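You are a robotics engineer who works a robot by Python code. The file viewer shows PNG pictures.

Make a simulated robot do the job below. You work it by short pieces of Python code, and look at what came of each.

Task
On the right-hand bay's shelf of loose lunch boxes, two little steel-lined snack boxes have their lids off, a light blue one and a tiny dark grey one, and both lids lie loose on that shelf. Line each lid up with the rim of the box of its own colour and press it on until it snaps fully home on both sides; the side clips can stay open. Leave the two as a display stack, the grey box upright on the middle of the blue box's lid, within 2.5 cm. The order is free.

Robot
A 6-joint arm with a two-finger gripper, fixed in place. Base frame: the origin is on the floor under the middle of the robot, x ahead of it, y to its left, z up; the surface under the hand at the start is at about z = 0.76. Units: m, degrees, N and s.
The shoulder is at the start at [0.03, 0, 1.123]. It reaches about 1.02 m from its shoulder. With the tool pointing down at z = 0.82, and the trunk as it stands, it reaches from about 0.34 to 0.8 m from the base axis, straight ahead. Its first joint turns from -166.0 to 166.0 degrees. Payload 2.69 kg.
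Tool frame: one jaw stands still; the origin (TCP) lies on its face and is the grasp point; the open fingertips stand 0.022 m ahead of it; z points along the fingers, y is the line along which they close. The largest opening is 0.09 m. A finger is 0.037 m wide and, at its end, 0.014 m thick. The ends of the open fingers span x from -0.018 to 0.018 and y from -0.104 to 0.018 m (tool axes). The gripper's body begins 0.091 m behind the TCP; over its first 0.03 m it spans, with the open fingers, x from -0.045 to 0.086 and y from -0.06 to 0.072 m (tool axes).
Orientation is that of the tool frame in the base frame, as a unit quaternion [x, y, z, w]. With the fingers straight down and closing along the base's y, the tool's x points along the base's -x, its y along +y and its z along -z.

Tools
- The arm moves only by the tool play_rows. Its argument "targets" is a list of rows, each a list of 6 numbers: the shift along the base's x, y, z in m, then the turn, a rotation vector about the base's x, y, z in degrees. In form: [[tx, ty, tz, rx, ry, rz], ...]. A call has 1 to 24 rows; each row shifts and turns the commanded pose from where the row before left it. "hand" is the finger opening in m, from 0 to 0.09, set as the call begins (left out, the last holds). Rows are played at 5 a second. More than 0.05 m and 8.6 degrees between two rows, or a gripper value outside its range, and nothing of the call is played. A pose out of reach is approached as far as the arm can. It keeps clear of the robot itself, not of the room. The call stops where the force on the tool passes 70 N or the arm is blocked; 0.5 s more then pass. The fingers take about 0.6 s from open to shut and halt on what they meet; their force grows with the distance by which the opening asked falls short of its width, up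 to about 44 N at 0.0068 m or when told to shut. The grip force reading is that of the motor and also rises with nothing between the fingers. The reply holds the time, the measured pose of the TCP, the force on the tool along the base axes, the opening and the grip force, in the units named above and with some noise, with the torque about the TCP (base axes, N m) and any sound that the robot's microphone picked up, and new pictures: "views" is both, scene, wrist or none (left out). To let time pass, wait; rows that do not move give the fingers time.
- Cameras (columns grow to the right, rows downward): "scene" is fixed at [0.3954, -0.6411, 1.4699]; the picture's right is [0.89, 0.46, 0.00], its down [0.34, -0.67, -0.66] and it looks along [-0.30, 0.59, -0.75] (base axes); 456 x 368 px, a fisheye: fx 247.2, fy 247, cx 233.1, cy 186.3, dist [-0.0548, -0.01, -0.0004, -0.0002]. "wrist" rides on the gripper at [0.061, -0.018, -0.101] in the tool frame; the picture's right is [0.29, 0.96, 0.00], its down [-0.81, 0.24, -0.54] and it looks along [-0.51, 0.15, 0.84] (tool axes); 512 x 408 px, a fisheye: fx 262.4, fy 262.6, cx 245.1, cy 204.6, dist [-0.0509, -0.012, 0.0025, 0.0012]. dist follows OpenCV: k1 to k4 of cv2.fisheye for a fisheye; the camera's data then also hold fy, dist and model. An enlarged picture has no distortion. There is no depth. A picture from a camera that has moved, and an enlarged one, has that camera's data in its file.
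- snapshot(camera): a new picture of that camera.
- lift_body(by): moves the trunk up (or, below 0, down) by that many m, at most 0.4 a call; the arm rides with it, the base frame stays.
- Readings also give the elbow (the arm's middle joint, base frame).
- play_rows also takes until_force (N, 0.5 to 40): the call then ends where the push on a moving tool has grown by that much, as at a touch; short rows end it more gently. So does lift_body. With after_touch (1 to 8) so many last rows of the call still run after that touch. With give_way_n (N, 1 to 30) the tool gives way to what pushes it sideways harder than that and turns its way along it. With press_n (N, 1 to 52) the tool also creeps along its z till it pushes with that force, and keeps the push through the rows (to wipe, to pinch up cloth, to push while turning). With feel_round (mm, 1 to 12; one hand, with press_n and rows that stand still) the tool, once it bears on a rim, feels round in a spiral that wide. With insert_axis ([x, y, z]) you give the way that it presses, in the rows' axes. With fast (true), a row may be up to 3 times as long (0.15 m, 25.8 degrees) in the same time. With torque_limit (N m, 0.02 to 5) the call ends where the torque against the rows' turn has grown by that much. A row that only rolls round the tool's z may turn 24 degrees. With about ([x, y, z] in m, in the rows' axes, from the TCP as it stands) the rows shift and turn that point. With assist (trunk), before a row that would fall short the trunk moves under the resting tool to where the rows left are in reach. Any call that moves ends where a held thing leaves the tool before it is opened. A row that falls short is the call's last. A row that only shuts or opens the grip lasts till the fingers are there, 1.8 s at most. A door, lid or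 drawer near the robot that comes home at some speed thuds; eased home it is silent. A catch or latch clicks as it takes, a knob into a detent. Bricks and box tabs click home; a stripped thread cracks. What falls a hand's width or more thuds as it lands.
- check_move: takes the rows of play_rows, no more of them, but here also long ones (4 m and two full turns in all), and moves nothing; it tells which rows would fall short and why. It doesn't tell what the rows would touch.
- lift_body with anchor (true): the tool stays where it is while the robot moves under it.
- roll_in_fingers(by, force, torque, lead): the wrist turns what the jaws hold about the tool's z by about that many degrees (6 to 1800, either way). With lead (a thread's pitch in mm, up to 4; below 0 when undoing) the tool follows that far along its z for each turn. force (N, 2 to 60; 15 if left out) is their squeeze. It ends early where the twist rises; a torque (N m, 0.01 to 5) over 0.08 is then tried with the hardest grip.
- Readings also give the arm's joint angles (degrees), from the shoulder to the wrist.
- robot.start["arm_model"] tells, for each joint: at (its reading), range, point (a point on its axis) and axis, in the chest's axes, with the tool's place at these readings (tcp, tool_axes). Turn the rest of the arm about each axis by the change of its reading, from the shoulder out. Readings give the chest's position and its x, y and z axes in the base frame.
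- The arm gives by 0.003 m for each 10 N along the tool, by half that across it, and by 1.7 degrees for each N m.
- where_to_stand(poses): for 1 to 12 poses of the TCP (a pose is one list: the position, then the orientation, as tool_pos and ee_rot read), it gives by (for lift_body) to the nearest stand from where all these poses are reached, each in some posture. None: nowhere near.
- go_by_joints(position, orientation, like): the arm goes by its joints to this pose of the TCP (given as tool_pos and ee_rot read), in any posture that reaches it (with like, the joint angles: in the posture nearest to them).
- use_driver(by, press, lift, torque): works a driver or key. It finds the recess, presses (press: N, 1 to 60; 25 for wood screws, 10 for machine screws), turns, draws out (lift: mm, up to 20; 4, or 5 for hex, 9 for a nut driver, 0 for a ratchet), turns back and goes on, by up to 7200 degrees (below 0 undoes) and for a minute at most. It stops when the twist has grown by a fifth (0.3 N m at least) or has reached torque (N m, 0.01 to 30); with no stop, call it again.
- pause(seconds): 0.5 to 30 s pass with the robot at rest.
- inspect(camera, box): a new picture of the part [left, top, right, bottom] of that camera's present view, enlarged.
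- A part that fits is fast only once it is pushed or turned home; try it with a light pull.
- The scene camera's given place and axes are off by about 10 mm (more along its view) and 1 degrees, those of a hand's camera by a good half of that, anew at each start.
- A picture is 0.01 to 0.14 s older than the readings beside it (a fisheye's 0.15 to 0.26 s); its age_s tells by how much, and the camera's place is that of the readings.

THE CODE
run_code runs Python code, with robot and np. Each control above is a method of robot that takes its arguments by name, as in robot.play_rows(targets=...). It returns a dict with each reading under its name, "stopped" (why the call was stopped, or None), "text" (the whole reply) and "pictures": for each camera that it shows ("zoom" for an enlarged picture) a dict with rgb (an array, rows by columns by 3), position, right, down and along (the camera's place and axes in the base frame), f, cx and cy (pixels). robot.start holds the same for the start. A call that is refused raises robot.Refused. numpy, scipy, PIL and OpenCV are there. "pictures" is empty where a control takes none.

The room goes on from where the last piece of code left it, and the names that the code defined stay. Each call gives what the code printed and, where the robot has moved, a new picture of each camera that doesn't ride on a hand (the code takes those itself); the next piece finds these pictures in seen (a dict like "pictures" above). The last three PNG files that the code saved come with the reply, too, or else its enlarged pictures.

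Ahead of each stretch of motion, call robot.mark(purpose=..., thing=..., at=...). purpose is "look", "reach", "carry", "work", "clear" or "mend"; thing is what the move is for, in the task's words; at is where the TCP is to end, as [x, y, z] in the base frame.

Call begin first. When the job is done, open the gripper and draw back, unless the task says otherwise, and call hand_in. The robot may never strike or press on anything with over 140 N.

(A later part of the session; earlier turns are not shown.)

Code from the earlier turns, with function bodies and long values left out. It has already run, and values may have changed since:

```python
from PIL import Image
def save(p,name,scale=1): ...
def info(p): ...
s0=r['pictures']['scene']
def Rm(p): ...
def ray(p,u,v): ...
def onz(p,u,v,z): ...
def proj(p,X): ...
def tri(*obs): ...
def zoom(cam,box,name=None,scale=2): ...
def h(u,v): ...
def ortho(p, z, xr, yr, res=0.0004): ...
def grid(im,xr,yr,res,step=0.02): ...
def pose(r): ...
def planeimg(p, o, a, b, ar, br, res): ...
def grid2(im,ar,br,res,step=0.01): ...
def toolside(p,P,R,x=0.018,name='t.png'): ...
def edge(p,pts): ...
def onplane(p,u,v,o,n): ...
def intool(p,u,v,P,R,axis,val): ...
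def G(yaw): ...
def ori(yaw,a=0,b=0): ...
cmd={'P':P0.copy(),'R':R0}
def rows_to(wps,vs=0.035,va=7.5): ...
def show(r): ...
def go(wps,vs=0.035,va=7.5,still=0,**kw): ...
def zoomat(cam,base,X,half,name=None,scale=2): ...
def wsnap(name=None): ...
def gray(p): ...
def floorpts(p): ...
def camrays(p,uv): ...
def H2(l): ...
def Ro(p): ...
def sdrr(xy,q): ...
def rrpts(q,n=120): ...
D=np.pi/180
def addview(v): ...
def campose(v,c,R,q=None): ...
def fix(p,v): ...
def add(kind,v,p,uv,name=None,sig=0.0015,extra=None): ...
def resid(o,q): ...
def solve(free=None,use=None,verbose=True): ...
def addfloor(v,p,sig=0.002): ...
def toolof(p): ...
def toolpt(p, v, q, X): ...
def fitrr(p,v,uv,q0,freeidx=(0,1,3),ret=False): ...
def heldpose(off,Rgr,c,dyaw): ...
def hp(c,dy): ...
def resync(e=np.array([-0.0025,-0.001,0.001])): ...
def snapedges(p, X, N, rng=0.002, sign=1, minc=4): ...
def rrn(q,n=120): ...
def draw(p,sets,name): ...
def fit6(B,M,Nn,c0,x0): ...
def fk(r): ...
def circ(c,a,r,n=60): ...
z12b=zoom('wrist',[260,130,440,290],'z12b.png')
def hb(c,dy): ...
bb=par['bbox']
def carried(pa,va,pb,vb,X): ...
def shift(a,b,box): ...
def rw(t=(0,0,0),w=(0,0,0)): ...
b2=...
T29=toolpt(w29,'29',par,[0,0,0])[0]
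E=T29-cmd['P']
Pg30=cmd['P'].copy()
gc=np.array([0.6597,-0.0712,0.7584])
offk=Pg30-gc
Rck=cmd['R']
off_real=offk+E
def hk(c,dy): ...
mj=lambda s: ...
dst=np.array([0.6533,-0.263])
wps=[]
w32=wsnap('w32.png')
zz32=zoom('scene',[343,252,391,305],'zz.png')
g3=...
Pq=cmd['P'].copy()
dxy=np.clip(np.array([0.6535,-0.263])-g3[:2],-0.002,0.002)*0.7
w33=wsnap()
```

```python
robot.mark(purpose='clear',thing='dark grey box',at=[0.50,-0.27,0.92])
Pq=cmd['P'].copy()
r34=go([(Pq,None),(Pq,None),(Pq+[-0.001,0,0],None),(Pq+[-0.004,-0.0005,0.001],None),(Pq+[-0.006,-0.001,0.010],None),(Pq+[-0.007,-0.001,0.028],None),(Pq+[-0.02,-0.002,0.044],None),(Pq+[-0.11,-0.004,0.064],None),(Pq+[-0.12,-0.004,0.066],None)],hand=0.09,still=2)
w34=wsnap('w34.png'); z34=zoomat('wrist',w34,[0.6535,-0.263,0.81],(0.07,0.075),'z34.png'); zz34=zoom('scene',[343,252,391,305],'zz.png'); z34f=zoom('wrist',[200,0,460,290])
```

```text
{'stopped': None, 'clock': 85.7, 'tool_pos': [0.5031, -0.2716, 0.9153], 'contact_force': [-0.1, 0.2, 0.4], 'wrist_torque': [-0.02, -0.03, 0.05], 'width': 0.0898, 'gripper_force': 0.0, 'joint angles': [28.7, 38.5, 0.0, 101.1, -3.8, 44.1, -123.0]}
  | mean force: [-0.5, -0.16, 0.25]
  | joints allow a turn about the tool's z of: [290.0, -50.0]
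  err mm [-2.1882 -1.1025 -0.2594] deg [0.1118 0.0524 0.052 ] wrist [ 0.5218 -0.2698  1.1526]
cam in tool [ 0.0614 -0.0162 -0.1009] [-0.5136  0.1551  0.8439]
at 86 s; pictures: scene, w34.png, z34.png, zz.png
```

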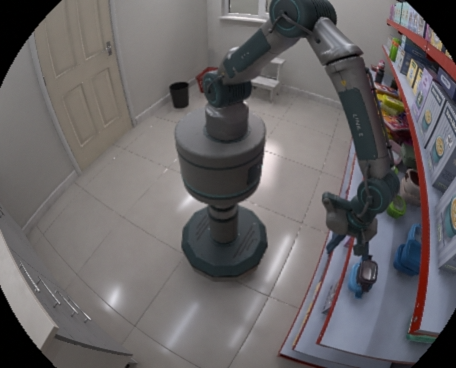

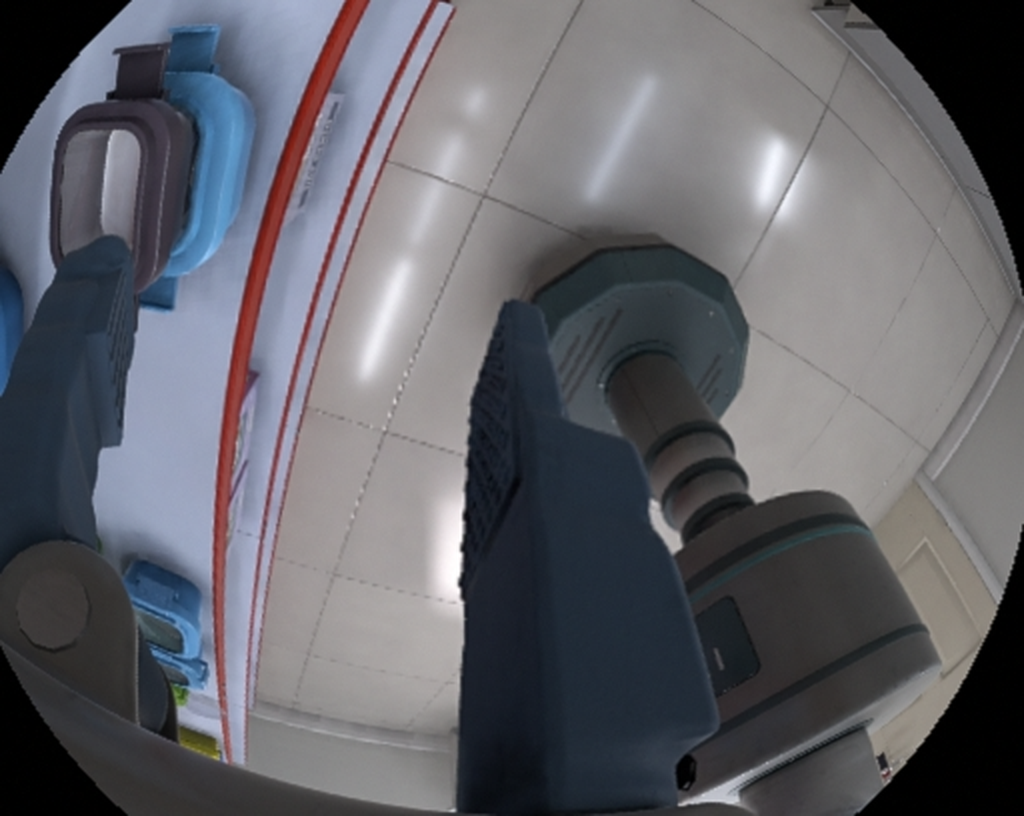

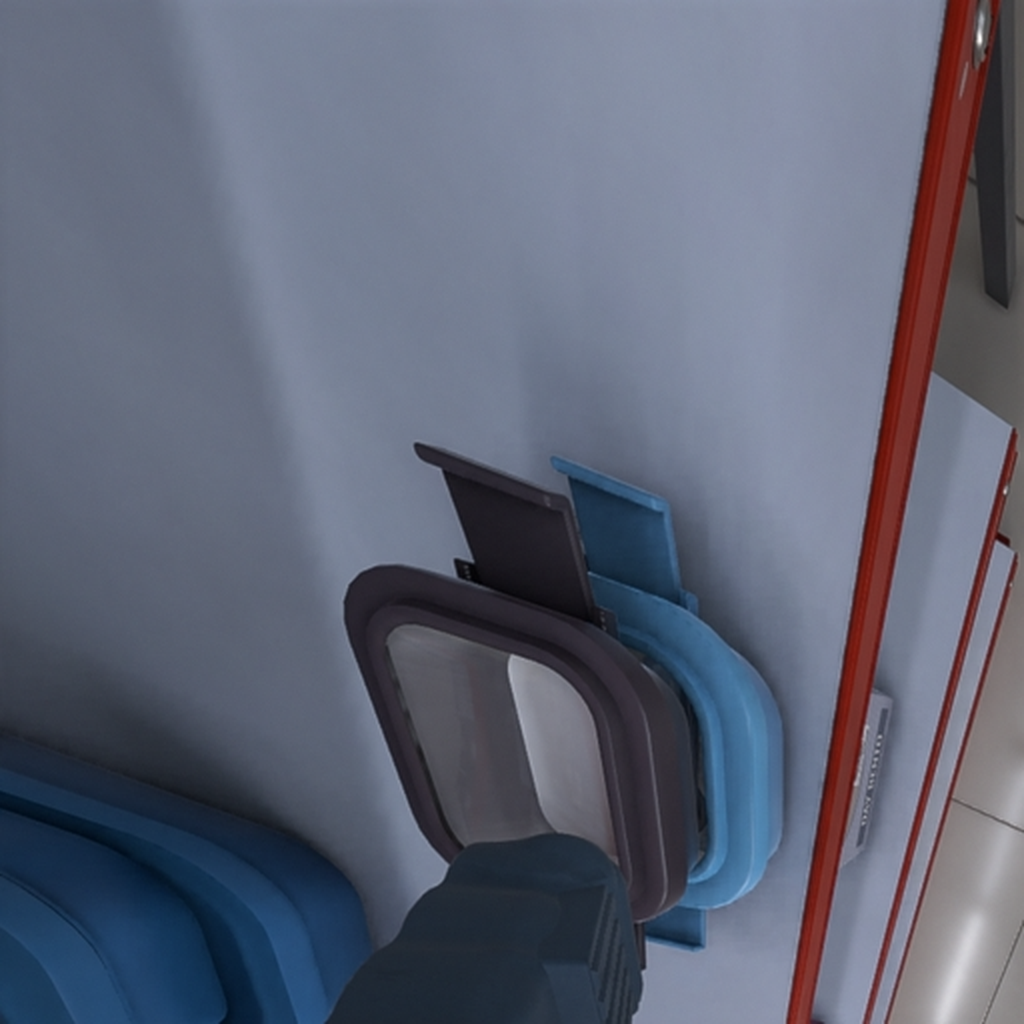

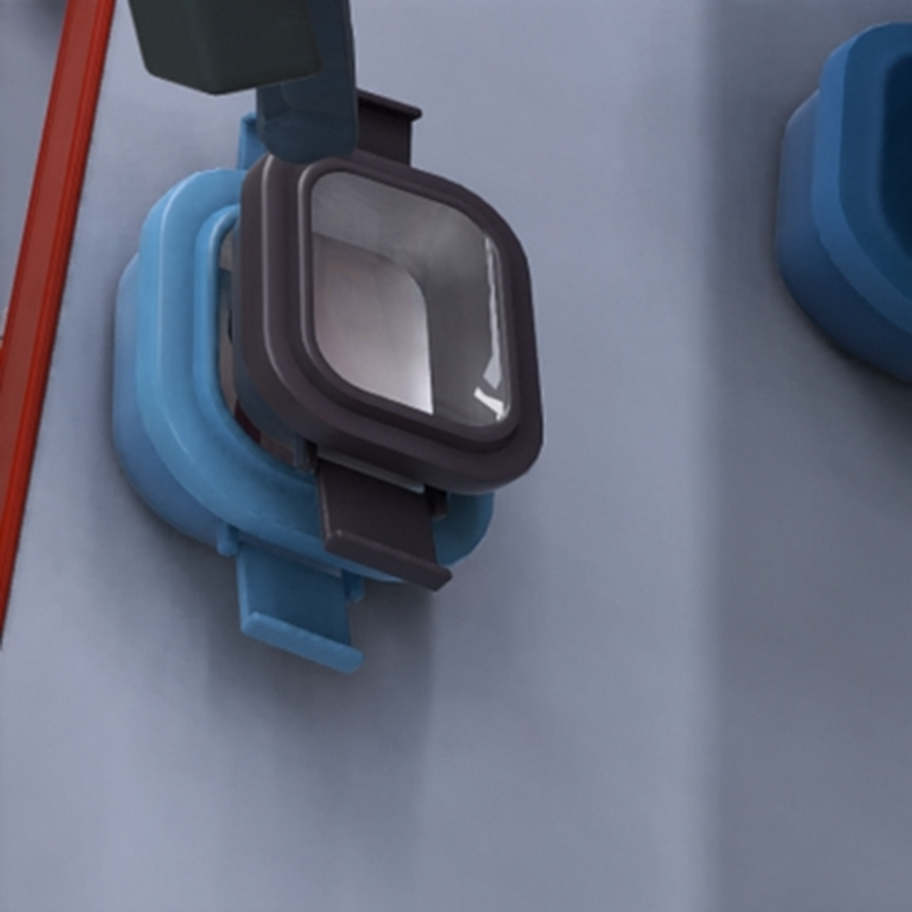

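```python
g4=fitrr(zz34,'s',H2([(311,200),(318,178),(338,171),(390,186),(440,202),(475,222),(497,258),(504,330),(509,400),(500,422),(478,427),(430,413),(370,391),(335,370),(316,335),(312,260)]),[0.653,-0.263,0.8485,7*D,0.0221,0.0291,0.0113])
print('offset mm',(g4[:2]-b2[:2])*1000)
pf=fix(z12b,'12'); draw(pf,[proj(pf,rrpts([bb[0],bb[1],0.7915,bb[3],0.0405,0.048,0.030],160))],'a.png')
pf=fix(zz34,'s'); draw(pf,[proj(pf,rrpts([0.653,-0.2633,z,7*D,0.0415,0.049,0.031],80)) for z in (0.7915,0.804)],'b.png')
s1=robot.snapshot(camera='scene')['pictures']['scene']
Image.fromarray(np.hstack([np.asarray(s0['rgb'])[:,300:],np.asarray(s1['rgb'])[:,300:]]).astype(np.uint8)).resize((936,1104),Image.LANCZOS).save('c.png')
```

```text
fit [ 0.654  -0.2612  0.8485  0.1284  0.0221  0.0291  0.0113] yaw 7.356156274372807 rms 0.19771652593633232
offset mm [0.1732 1.613 ]
at 86 s; pictures: a.png, b.png, c.png
```

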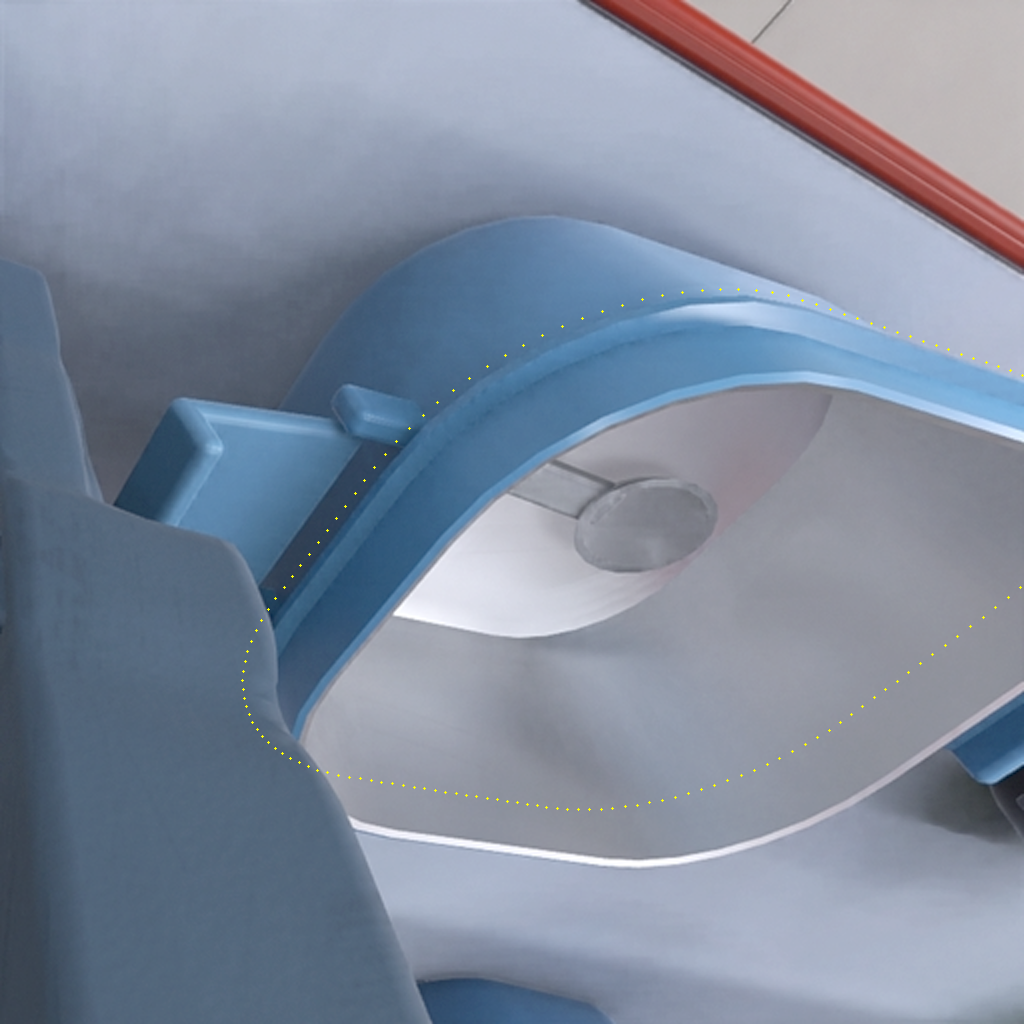

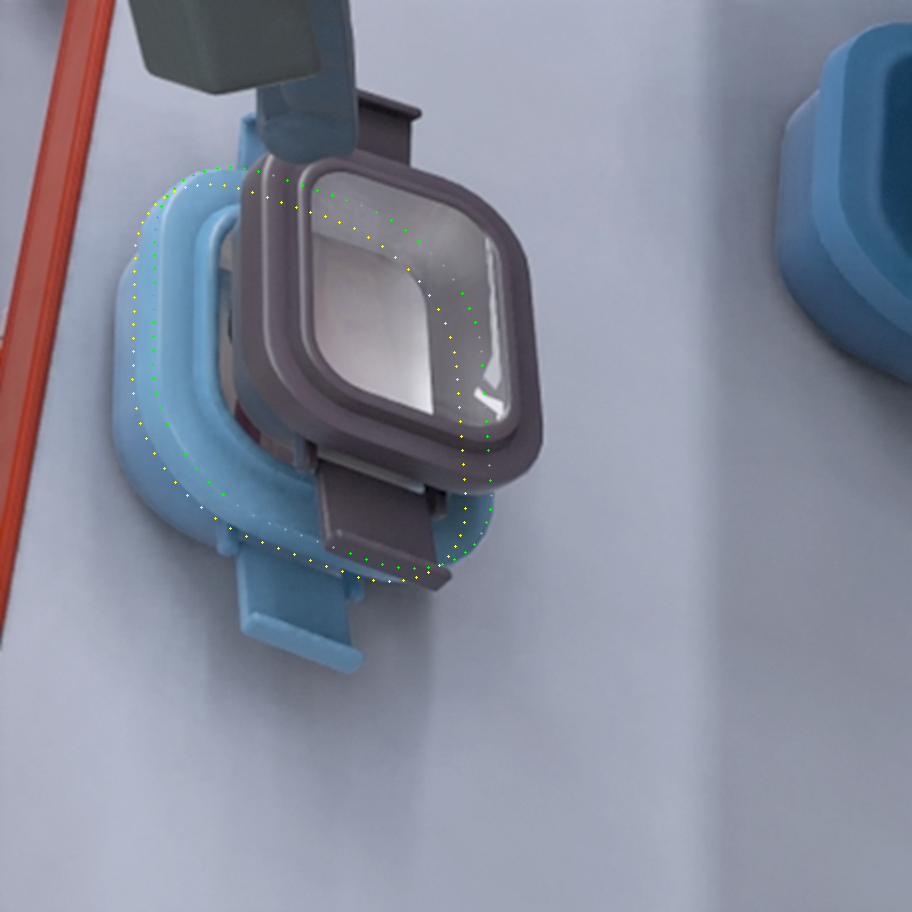

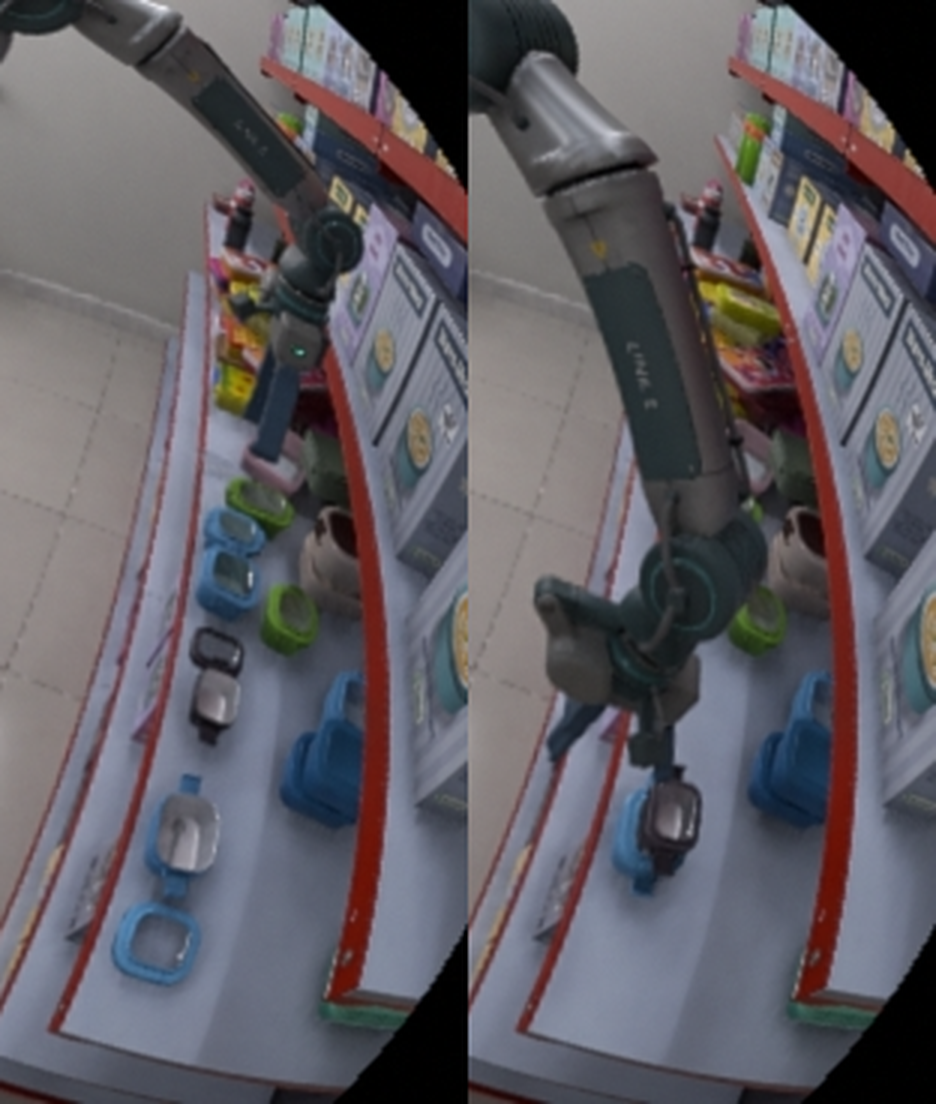

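Request:
hand_in()

```text
Handed in.
```

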